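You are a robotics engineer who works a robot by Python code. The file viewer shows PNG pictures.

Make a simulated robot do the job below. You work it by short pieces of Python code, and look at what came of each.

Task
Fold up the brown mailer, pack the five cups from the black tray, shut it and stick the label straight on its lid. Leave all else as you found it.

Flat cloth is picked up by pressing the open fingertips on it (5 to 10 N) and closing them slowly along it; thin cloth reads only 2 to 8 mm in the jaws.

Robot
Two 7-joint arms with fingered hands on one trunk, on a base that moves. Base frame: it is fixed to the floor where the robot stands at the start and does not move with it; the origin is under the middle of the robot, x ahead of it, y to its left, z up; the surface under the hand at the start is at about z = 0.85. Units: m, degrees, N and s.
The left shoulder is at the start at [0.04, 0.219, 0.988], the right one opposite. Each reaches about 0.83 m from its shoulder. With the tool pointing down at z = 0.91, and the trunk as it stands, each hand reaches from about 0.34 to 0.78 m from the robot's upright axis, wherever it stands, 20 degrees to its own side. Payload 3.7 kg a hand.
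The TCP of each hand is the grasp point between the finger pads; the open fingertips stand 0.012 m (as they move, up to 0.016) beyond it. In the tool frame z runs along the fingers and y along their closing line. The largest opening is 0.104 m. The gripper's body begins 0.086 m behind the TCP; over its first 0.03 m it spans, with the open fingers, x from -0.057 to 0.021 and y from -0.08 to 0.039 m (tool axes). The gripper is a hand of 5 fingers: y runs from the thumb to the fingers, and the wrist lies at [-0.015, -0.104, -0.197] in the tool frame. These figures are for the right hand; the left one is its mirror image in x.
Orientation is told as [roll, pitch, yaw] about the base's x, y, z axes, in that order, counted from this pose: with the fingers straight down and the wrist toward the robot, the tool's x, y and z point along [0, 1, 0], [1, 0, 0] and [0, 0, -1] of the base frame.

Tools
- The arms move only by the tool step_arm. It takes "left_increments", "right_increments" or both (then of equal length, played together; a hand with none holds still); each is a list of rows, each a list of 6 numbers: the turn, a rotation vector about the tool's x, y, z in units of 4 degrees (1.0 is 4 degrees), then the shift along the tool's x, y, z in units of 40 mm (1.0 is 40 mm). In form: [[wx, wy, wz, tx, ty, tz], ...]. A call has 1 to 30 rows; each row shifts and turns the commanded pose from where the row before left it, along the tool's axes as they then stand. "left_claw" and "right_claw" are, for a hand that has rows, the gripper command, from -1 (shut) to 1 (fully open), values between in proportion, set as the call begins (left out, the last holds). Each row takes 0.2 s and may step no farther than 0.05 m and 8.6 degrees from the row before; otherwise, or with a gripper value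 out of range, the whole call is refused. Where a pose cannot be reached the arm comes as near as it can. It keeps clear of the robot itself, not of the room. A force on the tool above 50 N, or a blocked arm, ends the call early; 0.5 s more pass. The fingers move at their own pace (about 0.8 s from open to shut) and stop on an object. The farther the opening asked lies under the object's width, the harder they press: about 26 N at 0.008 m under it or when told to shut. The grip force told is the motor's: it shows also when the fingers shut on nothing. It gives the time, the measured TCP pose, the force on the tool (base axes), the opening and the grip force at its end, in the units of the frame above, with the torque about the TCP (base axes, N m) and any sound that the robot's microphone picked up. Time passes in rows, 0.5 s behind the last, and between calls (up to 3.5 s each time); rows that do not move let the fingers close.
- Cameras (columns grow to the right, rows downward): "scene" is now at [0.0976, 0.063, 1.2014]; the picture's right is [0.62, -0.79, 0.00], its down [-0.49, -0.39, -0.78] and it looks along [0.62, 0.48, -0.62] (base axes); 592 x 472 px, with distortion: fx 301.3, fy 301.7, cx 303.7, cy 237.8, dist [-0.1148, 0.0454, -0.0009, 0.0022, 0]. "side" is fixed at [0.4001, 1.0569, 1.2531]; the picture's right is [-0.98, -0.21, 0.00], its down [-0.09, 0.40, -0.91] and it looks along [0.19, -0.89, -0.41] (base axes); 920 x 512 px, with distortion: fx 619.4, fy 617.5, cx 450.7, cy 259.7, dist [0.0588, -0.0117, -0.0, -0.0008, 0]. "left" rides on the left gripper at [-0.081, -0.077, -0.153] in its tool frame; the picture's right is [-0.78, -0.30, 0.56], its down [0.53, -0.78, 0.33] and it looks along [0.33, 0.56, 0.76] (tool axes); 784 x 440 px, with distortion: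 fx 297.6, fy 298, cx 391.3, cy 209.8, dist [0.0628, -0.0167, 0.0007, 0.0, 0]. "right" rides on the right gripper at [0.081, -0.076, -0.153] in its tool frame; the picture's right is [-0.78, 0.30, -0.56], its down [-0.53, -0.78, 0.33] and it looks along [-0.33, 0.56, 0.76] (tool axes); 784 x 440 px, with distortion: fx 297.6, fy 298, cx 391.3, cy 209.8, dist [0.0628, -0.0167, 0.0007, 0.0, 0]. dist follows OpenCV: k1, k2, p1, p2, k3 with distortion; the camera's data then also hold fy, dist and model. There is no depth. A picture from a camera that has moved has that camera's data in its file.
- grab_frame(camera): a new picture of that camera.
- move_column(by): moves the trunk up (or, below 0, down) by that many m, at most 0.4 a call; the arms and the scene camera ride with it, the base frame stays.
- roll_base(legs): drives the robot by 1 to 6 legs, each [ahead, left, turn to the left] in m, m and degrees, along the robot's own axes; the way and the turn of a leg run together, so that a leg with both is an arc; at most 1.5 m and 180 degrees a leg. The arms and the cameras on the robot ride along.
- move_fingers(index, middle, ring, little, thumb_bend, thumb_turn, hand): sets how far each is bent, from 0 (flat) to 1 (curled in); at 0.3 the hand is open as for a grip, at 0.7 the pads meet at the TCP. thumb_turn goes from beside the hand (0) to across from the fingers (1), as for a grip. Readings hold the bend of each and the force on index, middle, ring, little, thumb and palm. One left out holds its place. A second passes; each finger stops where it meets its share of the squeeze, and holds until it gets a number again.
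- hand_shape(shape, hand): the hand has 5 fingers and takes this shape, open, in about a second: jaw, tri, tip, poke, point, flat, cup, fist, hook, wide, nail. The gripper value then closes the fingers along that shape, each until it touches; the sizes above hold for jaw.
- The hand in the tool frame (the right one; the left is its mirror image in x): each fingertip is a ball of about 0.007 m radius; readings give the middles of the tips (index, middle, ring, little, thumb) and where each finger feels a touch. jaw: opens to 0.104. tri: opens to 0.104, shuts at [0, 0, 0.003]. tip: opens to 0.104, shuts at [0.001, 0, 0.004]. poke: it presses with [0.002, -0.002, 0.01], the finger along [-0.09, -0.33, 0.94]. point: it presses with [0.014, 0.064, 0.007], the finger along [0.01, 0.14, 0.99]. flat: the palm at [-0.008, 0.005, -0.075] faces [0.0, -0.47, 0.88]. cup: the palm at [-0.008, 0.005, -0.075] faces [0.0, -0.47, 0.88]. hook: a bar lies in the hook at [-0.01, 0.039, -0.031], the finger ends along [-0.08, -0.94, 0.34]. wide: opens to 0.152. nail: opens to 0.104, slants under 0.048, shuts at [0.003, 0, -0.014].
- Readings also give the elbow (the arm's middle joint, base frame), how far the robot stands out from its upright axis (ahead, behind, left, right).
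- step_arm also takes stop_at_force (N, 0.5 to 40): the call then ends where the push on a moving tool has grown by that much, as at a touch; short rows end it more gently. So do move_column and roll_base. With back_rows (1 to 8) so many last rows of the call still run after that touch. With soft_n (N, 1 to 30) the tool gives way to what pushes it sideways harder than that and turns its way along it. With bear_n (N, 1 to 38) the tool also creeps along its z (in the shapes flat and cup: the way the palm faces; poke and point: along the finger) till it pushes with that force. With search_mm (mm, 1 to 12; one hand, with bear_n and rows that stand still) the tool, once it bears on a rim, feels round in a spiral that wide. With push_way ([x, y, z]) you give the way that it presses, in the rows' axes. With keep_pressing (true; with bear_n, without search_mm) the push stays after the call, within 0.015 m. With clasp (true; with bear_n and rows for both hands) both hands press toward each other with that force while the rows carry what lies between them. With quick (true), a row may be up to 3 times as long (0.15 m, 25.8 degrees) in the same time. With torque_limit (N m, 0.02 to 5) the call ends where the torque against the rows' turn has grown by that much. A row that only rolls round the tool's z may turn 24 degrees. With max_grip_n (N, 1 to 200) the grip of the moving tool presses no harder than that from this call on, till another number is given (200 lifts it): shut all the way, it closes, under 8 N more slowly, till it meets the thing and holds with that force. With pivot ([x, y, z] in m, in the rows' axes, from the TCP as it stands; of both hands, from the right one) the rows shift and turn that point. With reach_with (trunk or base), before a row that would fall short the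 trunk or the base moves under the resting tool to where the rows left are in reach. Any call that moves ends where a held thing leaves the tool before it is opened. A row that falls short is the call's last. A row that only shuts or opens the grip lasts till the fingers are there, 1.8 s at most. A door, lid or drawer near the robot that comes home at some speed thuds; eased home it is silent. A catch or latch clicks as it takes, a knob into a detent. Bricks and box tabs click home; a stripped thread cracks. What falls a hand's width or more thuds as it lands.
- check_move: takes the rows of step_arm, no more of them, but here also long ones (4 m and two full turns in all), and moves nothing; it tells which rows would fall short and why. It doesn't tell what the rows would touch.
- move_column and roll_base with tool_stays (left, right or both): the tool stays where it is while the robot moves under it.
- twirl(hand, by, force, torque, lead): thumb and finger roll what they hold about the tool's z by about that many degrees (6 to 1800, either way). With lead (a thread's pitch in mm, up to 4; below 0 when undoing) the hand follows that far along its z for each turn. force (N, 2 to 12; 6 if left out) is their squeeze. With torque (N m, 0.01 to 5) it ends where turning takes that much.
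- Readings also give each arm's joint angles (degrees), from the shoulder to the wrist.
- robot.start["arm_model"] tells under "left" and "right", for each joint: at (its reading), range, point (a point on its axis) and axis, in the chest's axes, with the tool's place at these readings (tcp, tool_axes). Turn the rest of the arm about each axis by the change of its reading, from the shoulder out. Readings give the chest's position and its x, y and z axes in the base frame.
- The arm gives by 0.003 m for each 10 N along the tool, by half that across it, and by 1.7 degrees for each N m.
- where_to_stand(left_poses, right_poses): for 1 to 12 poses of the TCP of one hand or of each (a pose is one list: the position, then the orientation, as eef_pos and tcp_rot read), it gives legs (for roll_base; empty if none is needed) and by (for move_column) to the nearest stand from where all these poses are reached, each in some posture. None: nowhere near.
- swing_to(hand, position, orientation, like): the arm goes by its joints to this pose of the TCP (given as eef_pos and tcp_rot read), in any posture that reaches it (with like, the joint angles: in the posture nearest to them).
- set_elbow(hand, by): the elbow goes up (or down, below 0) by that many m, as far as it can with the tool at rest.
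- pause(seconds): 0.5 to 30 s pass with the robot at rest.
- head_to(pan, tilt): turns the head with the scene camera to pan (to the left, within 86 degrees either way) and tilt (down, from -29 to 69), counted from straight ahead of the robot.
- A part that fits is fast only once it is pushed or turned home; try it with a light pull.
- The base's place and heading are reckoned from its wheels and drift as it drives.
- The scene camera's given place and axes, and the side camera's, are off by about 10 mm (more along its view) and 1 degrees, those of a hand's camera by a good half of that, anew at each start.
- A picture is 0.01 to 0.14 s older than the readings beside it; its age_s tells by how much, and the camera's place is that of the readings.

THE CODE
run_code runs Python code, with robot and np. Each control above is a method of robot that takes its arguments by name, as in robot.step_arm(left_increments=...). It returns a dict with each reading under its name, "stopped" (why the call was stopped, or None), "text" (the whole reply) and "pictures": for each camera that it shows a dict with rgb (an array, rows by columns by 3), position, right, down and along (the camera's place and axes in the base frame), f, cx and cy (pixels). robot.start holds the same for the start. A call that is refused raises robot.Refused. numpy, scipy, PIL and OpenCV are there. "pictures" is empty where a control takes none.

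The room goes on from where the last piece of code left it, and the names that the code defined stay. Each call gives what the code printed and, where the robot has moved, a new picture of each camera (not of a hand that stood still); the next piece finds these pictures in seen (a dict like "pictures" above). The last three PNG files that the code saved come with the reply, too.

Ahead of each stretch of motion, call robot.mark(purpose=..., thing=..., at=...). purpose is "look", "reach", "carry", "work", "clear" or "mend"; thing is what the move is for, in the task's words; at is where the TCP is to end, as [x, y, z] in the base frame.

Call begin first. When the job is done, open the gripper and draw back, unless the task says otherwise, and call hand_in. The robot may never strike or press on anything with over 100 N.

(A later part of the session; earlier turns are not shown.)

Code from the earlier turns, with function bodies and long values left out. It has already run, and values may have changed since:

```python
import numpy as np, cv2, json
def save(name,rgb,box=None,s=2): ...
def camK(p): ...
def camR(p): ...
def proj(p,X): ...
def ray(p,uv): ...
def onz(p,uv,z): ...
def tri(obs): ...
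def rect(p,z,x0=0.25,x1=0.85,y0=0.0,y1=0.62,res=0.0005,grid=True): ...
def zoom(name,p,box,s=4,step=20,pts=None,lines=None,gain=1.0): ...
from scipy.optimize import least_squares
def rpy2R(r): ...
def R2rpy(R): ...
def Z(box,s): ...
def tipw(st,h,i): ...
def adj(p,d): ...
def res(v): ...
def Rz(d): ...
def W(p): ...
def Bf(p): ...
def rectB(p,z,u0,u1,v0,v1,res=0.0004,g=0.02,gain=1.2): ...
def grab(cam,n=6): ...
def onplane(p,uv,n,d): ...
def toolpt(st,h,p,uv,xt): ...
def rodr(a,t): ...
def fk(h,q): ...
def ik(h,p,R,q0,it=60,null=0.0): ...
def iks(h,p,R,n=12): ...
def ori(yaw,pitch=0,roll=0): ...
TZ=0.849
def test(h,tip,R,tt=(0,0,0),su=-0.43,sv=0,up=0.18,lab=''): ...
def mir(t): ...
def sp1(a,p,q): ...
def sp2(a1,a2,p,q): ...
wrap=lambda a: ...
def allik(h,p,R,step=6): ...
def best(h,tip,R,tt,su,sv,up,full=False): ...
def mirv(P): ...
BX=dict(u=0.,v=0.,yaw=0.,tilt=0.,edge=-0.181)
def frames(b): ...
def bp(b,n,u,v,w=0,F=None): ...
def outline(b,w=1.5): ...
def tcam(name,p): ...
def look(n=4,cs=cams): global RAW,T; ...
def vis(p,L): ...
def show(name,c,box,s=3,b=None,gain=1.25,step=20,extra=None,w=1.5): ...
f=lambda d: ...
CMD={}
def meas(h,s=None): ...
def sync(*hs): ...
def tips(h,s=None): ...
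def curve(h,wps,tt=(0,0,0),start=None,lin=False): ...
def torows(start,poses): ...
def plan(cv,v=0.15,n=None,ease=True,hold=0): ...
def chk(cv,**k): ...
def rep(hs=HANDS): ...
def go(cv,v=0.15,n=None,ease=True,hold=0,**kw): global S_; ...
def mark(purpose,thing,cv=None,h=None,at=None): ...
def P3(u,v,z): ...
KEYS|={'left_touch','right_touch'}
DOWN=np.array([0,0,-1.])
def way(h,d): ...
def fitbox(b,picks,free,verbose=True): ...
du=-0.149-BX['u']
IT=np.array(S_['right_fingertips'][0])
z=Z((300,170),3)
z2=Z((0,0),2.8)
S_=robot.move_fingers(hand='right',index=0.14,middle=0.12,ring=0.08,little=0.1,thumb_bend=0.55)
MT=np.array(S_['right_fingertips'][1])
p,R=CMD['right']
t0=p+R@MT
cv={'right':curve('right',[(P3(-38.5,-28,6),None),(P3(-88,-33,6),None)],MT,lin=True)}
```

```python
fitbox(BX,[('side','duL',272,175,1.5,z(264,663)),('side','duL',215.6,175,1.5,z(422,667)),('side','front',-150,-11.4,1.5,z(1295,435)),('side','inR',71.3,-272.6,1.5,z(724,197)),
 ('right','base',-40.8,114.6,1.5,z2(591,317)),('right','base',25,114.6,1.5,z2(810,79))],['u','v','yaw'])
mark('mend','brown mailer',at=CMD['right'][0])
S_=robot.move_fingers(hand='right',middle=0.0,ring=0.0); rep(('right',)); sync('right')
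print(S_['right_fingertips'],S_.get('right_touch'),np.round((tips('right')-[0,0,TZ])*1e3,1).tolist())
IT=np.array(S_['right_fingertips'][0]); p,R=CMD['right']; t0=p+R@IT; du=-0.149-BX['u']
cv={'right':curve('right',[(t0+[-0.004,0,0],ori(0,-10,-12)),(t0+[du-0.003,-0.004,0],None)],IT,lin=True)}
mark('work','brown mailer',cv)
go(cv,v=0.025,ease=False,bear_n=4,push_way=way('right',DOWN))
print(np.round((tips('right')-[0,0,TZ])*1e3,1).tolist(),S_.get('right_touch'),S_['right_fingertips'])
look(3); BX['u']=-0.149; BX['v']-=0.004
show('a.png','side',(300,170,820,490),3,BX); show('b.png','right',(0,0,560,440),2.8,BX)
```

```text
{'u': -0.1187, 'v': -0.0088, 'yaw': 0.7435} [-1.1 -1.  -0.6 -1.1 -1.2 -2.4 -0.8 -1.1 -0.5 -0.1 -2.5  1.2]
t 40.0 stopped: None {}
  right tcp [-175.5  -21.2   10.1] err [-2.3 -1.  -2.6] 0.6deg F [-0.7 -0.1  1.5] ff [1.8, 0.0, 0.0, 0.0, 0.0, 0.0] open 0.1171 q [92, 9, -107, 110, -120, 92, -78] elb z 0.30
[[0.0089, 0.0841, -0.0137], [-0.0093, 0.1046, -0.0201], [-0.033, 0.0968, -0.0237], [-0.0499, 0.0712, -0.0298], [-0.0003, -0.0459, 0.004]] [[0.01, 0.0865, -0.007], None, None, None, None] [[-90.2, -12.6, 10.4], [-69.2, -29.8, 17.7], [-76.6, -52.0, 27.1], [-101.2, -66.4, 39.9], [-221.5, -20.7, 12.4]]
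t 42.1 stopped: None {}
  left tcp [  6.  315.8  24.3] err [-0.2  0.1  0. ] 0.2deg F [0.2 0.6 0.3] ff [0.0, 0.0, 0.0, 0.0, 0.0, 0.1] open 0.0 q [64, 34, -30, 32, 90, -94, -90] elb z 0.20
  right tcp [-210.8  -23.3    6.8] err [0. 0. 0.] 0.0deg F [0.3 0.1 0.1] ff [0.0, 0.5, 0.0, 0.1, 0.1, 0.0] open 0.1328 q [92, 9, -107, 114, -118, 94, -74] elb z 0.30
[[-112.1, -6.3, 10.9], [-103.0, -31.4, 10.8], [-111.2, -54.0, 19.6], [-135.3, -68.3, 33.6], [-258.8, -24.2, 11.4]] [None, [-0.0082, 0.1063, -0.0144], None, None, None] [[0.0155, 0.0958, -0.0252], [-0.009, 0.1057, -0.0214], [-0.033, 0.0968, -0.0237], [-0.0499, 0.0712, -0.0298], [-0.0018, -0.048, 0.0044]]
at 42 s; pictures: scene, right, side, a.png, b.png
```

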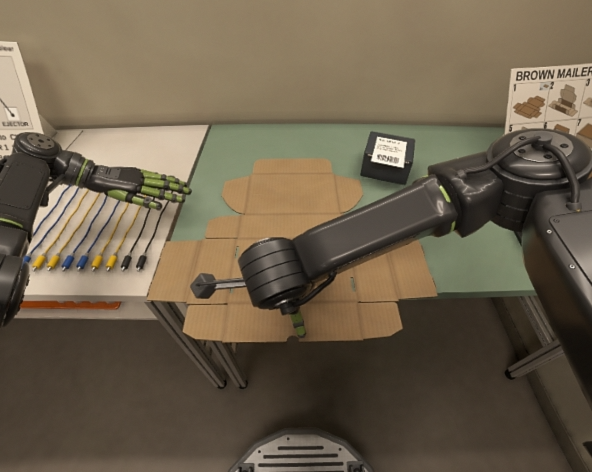

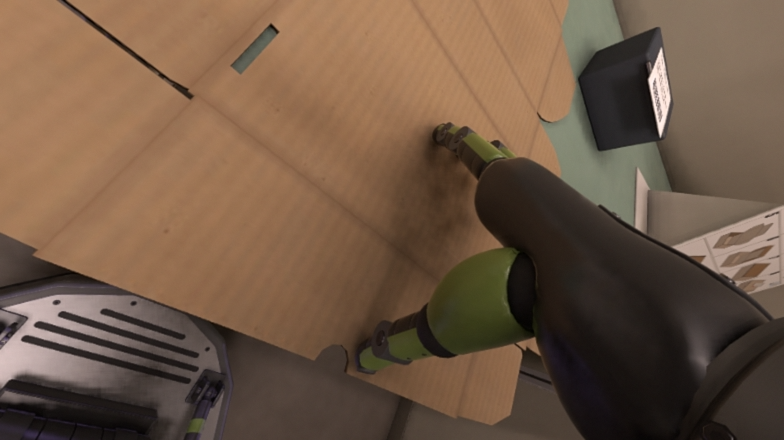

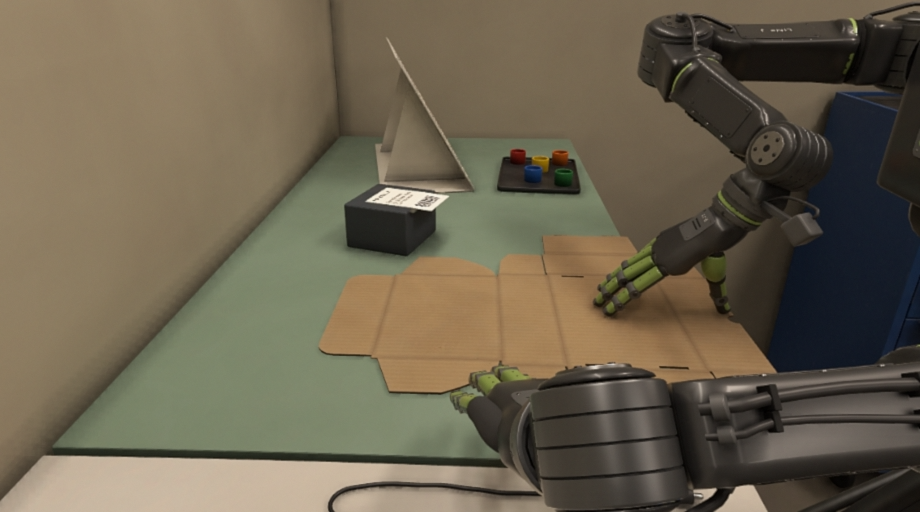

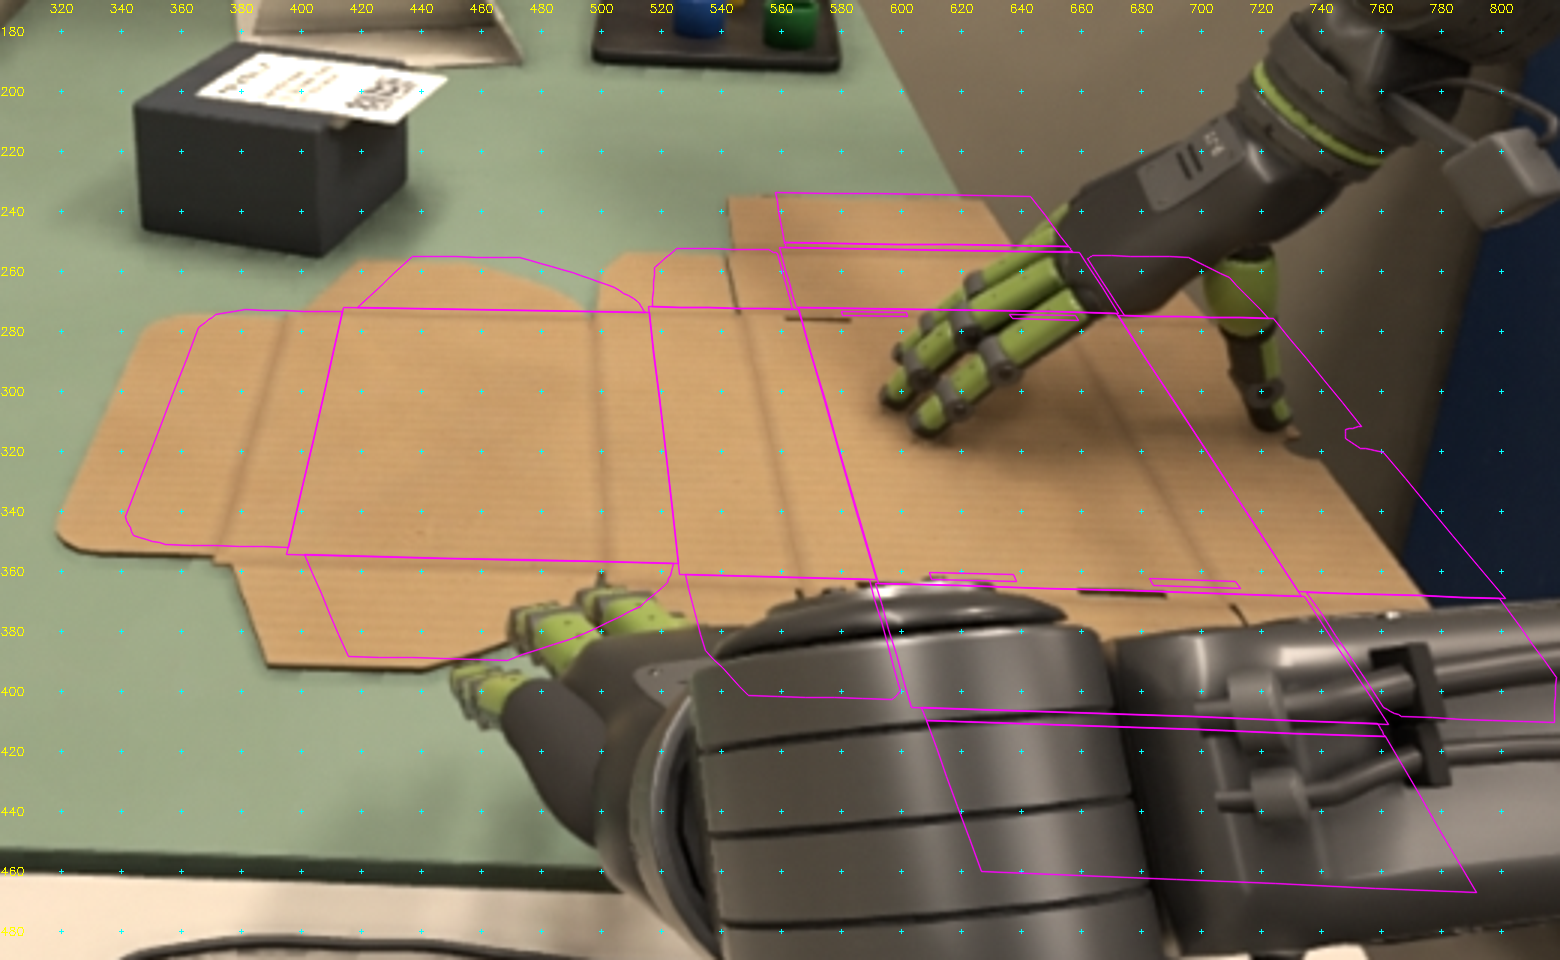

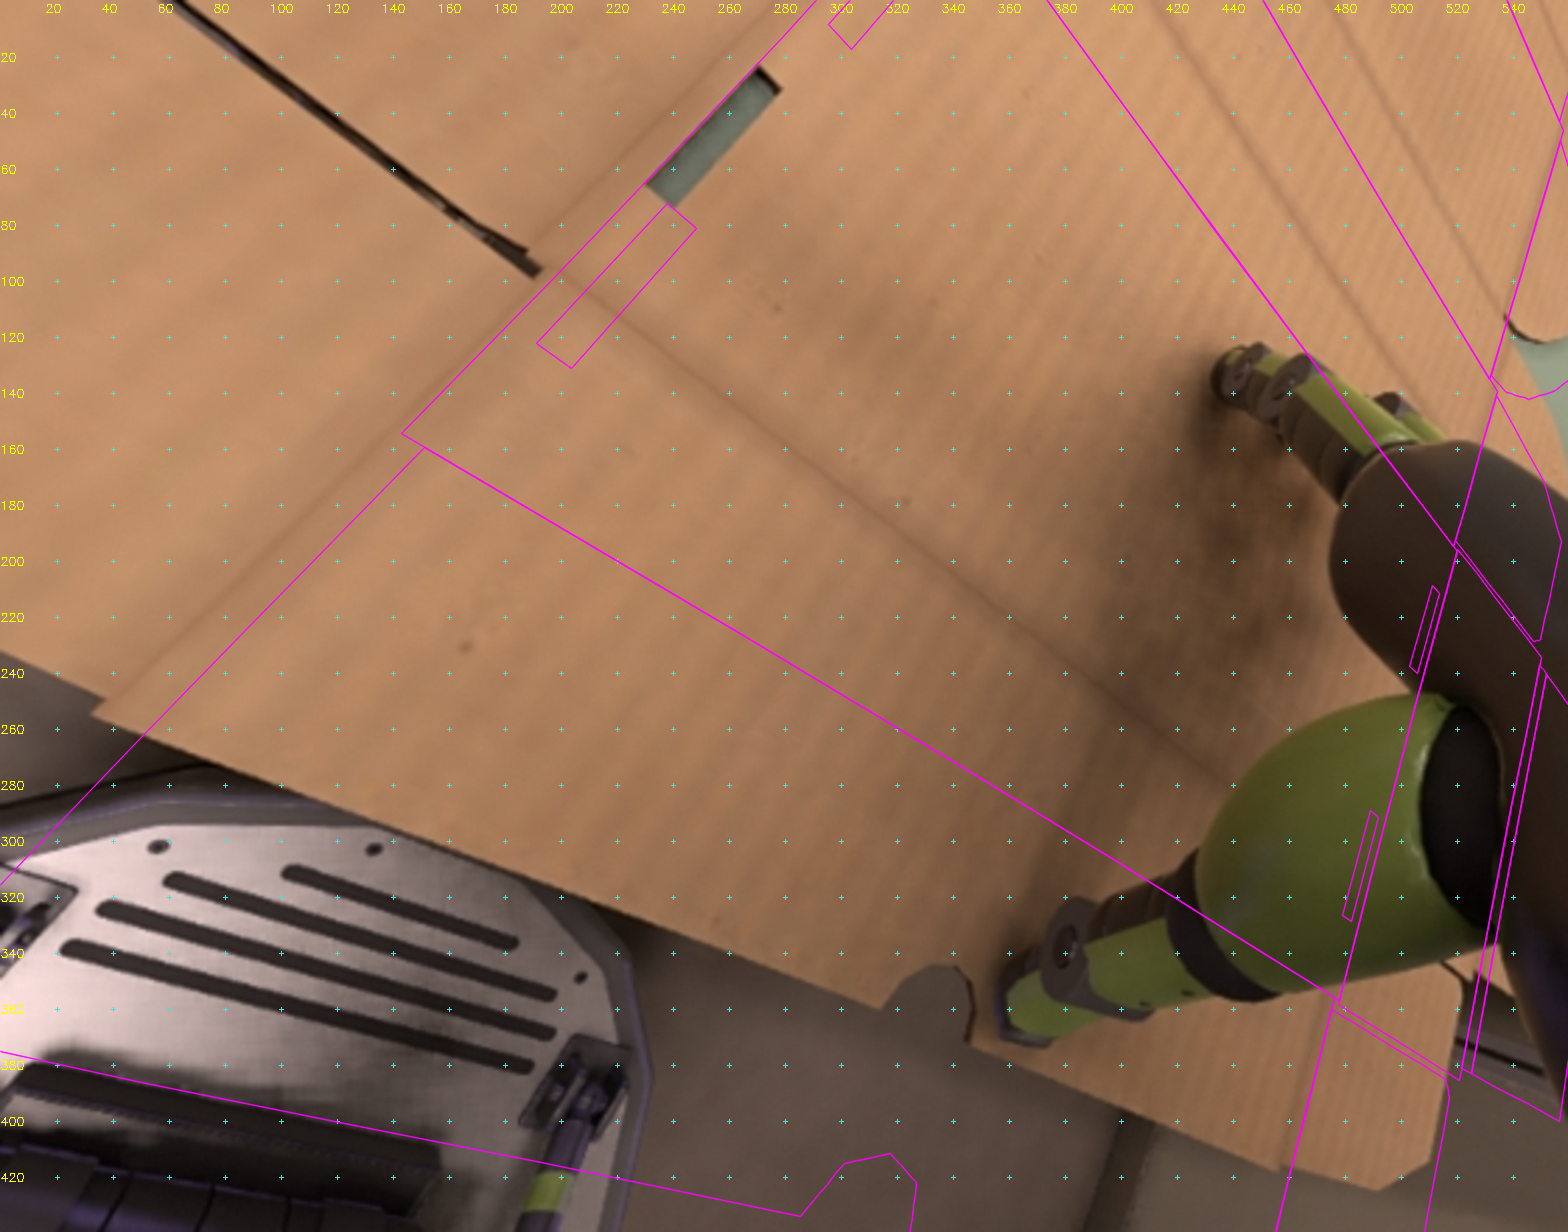

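```python
BX.update(u=-0.120,v=-0.007,yaw=0.6)
mark('mend','brown mailer',at=CMD['right'][0])
S_=robot.hand_shape(shape='flat',hand='right'); sync('right')
FR=np.array(mir((0.0106,0.1062,-0.0207))); FL=np.array((0.0106,0.1062,-0.0207))
p,R=CMD['right']; t0=p+R@FR
cv={'right':curve('right',[(t0+[0.008,0.004,0.014],ori(12,-10,-8)),(P3(-78,-14,22),ori(40,-12,-2)),(P3(-72,-12,11.5),ori(42,-12,-2))],FR)}
r=chk(cv,v=0.12)
go(cv,v=0.12)
print(np.round((tips('right')-[0,0,TZ])*1e3,1).tolist(),S_.get('right_touch'),S_['right_fingertips'])
cv={'right':curve('right',[(P3(-72.5,-12,3),None)],FR)}
go(cv,n=3,ease=False,bear_n=6,push_way=way('right',DOWN),hold=2)
print(np.round((tips('right')-[0,0,TZ])*1e3,1).tolist(),S_.get('right_touch'),S_['right_fingertips'])
```

```text
rows 8 every row is in reach
right fingertips at the last pose, as now bent (base frame): [[0.371, 0.327, 0.866], [0.394, 0.318, 0.86], [0.405, 0.299, 0.866], [0.409, 0.269, 0.881], [0.316, 0.319, 0.894]]
t 45.2 stopped: None {}
  left tcp [  5.8 315.5  24.5] err [-0.3 -0.2  0.2] 0.2deg F [ 0.7 -0.1  0.2] ff [0.1, 0.1, 0.1, 0.1, 0.1, 0.0] open 0.0 q [64, 34, -30, 32, 90, -94, -90] elb z 0.20
  right tcp [-159.8  -76.9   12.7] err [-0.3 -0.4 -0.3] 0.3deg F [ 0.4 -0.3 -0.3] ff [0.1, 0.4, 0.1, 0.1, 0.0, 0.1] open 0.0 q [94, 34, -108, 116, -115, 57, -131] elb z 0.31
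[[-93.3, -0.5, 17.2], [-72.6, -13.2, 10.9], [-63.9, -34.4, 17.0], [-62.8, -62.1, 33.7], [-139.0, -1.1, 45.4]] [None, [-0.0104, 0.1079, -0.0132], None, None, None] [[0.0118, 0.0974, -0.0255], [-0.0113, 0.1055, -0.02], [-0.033, 0.0968, -0.0237], [-0.0548, 0.0761, -0.0357], [0.0411, 0.0579, -0.047]]
  extra {'left_mean force': [0.01, -0.2, -0.04], 'right_mean force': [-1.22, -2.2, 7.21]}
t 46.7 stopped: None {}
  left tcp [  3.9 314.2  24.2] err [-2.2 -1.5 -0.1] 0.2deg F [-0.  -0.7 -0.6] ff [0.0, 0.0, 0.0, 0.0, 0.1, 0.0] open 0.0 q [65, 34, -30, 32, 90, -94, -90] elb z 0.20
  right tcp [-158.4  -77.8    7.2] err [0. 0. 0.] 0.0deg F [-1.  -1.7  8. ] ff [0.1, 7.5, 0.1, 0.1, 0.0, 0.0] open 0.0 q [93, 34, -109, 116, -118, 56, -130] elb z 0.31
[[-92.0, -1.7, 14.5], [-69.2, -12.6, 8.8], [-62.6, -35.6, 14.3], [-61.9, -63.6, 30.5], [-138.2, -2.7, 41.7]] [None, [-0.0112, 0.108, -0.0169], None, None, None] [[0.0118, 0.0974, -0.0255], [-0.0114, 0.108, -0.0209], [-0.033, 0.0968, -0.0237], [-0.0548, 0.0761, -0.0357], [0.0411, 0.0579, -0.047]]
at 47 s; pictures: scene, right, side
```

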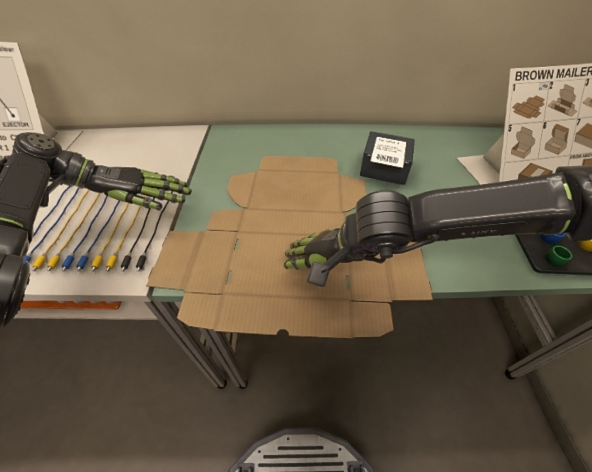

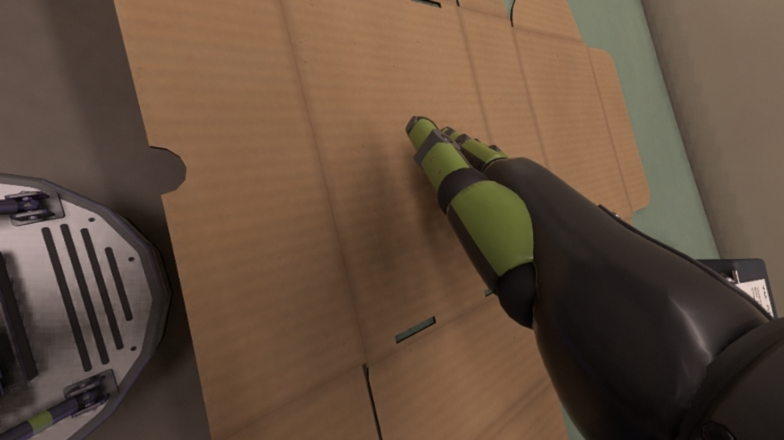

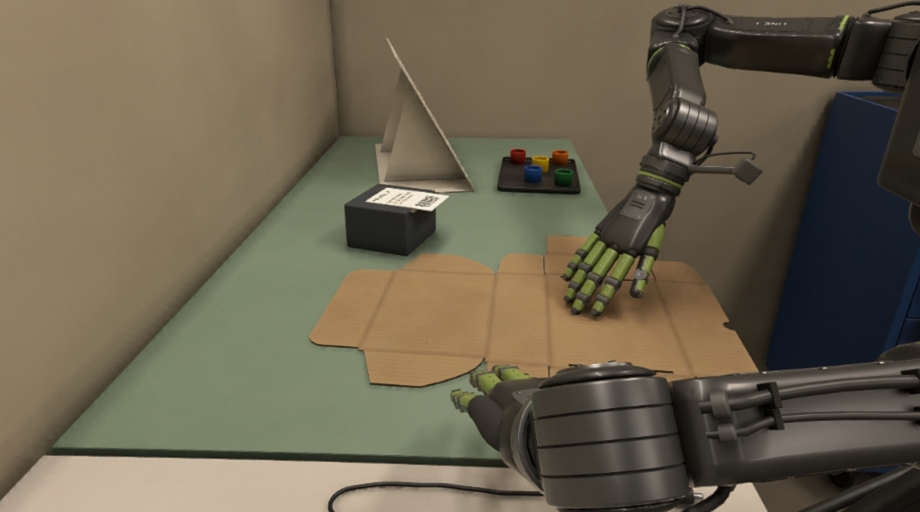

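```python
KEYS|={'left_mean force','right_mean force'}
look(3); BX.update(u=-0.114,v=-0.015,yaw=-4)
show('a.png','side',(300,170,820,490),3,BX); show('b.png','right',(100,0,660,440),2.8,BX); show('c.png','scene',(130,120,450,360),4.5,BX)
```

```text
at 47 s; pictures: a.png, b.png, c.png
```

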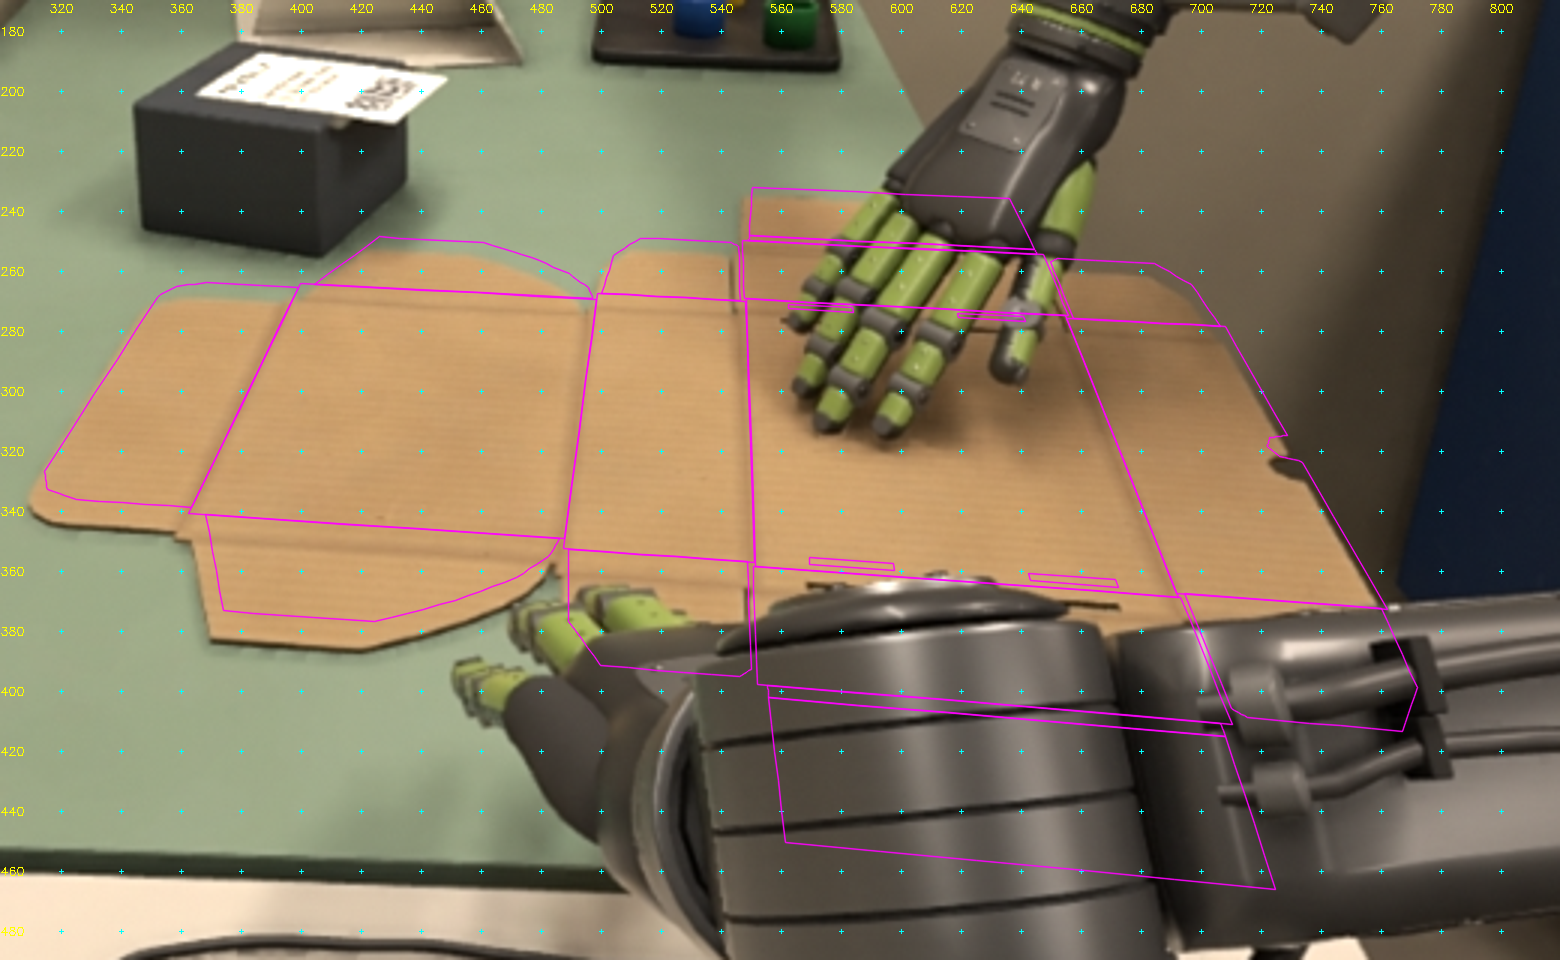

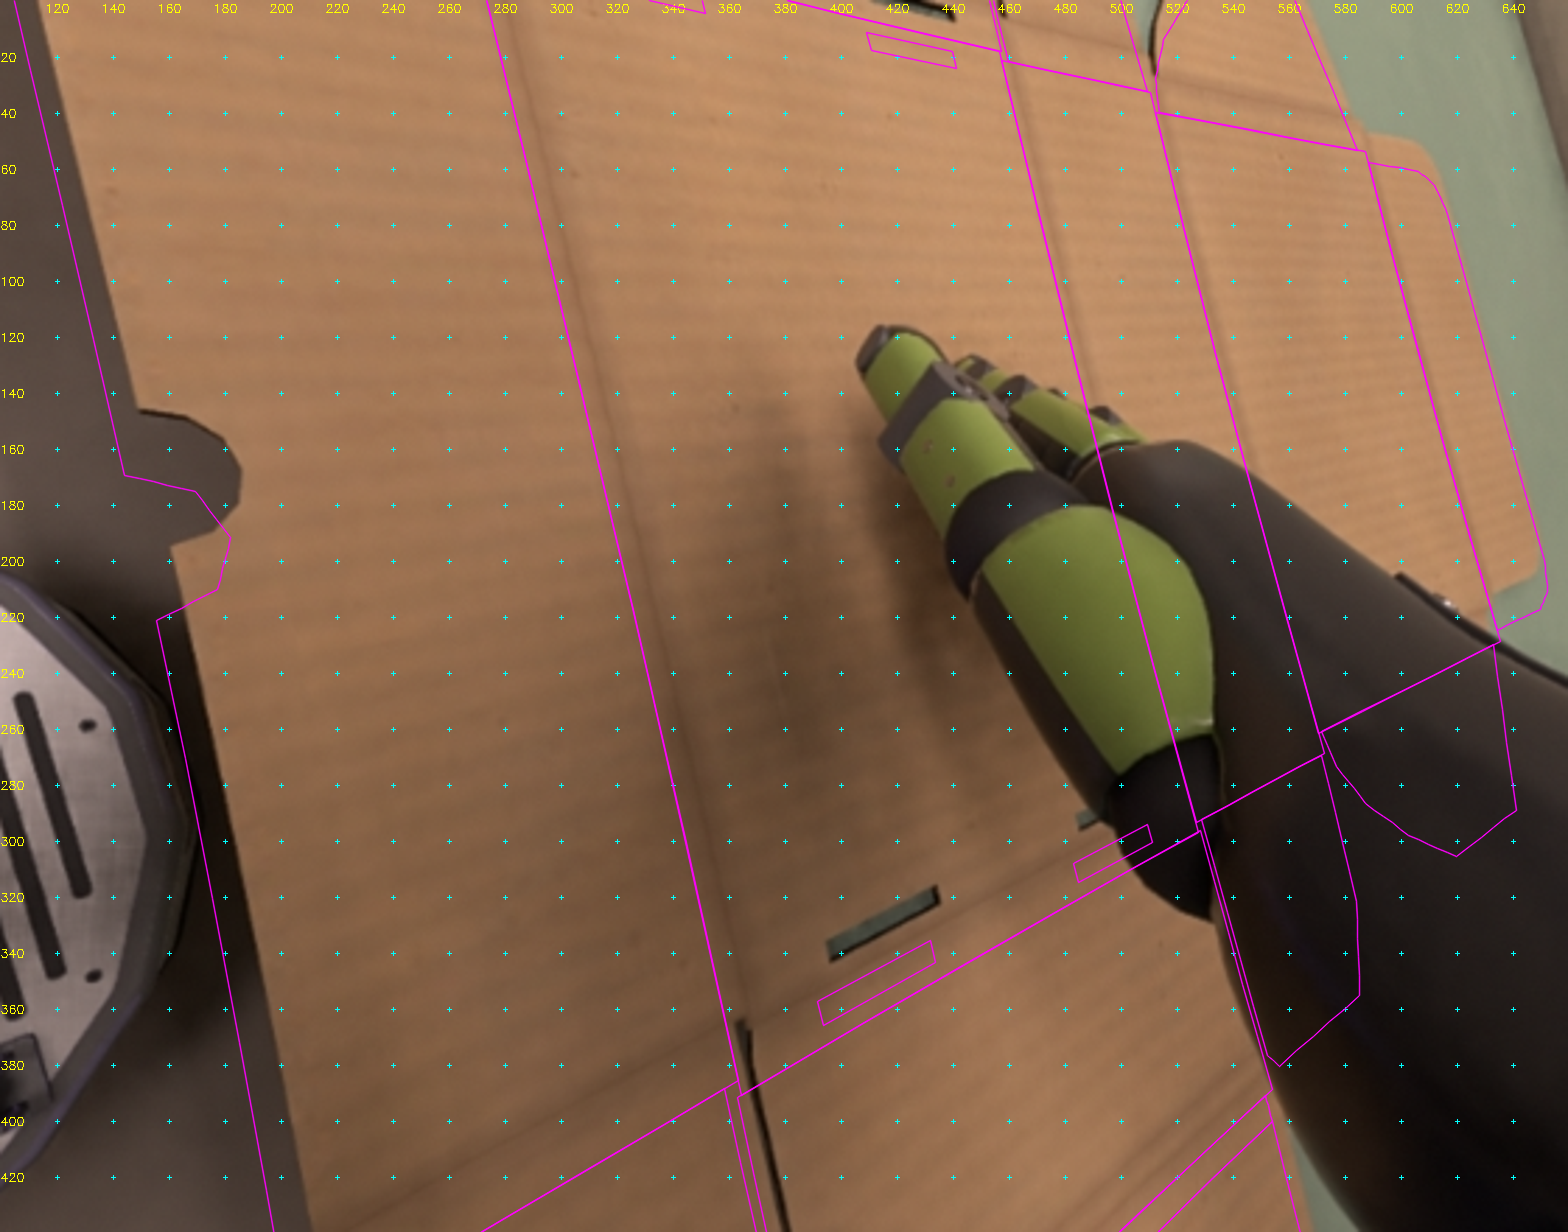

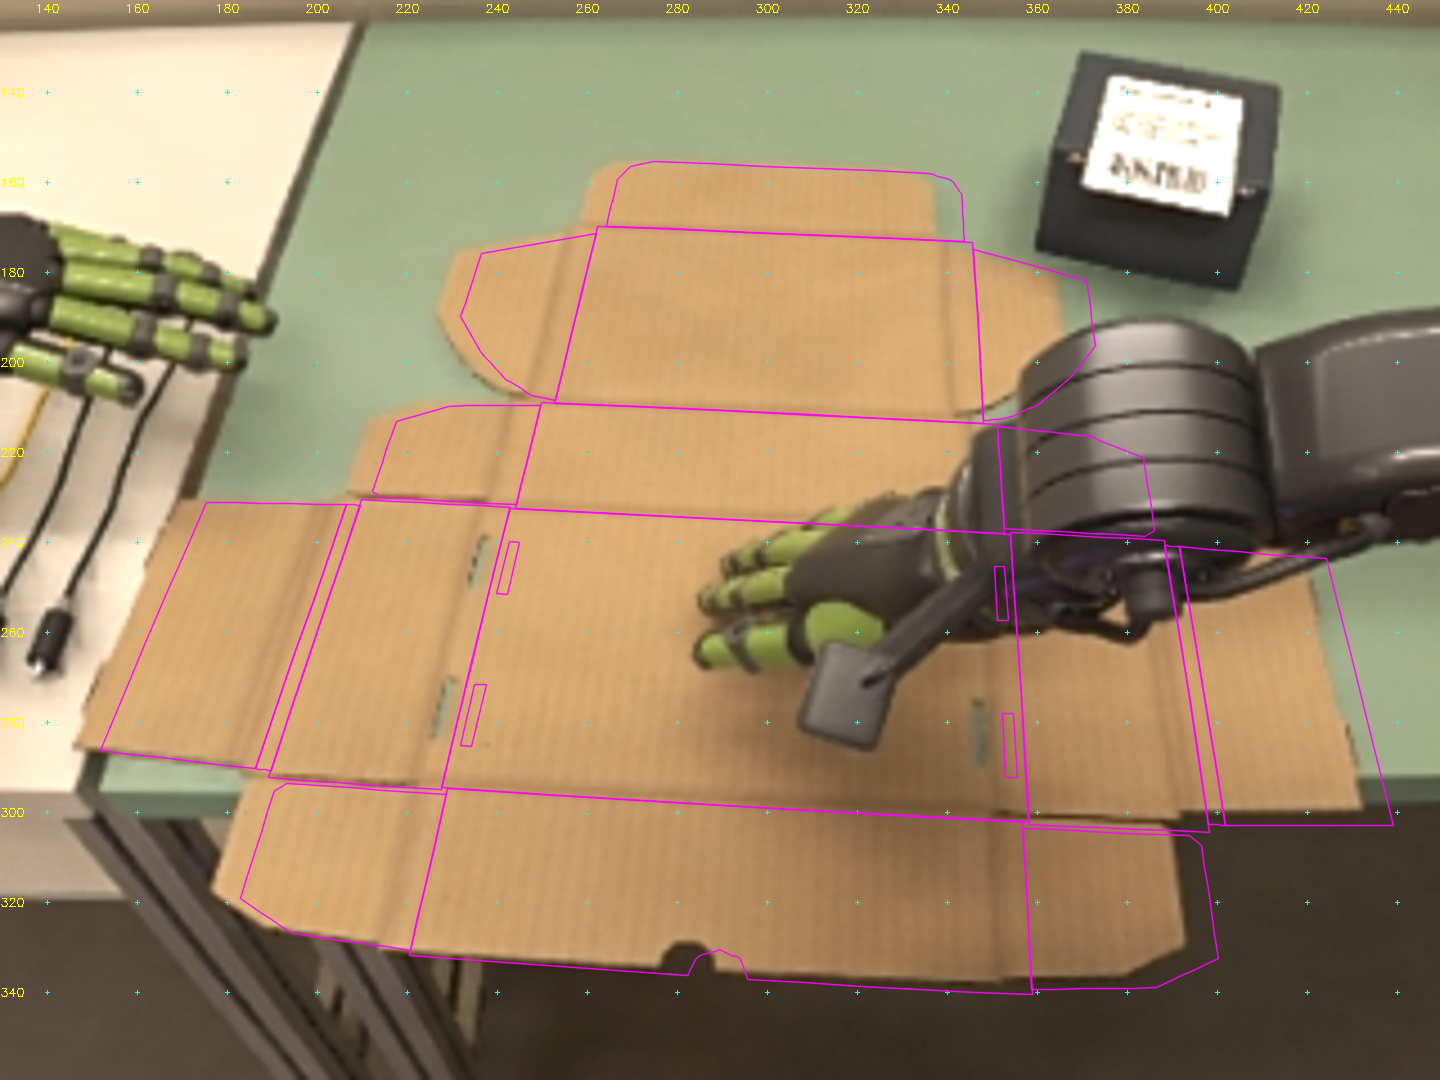

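```python
BX.update(u=-0.112,v=-0.003,yaw=-3.6)
p,R=CMD['right']; t0=p+R@FR
cv={'right':curve('right',[(t0+[-0.042,-0.022,0],Rz(8)@R)],FR)}
mark('work','brown mailer',cv)
go(cv,v=0.03,bear_n=6,push_way=way('right',DOWN))
print(np.round((tips('right')-[0,0,TZ])*1e3,1).tolist(),S_.get('right_touch'))
look(3); BX.update(u=-0.151,v=-0.023,yaw=-1)
show('a.png','side',(300,170,820,490),3,BX); show('b.png','right',(100,0,660,440),2.8,BX); show('c.png','scene',(130,120,450,370),4.5,BX)
```

```text
t 48.8 stopped: None {}
  left tcp [  4.3 314.5  24. ] err [-1.9 -1.2 -0.3] 0.2deg F [ 0.5 -0.3 -0.8] ff [0.0, 0.0, 0.0, 0.0, 0.0, 0.1] open 0.0 q [64, 34, -30, 32, 90, -94, -90] elb z 0.20
  right tcp [-189.6 -109.8    8.2] err [0. 0. 0.] 0.0deg F [2.8 1.4 5.5] ff [0.0, 6.0, 0.0, 0.1, 0.0, 0.0] open 0.0 q [94, 42, -111, 124, -117, 53, -139] elb z 0.31
[[-134.1, -25.3, 15.3], [-111.3, -34.4, 8.7], [-100.4, -54.9, 15.0], [-95.8, -82.6, 31.3], [-179.7, -32.6, 42.7]] [None, [-0.0101, 0.1067, -0.0152], None, None, None]
at 49 s; pictures: scene, right, side, a.png, b.png, c.png
```

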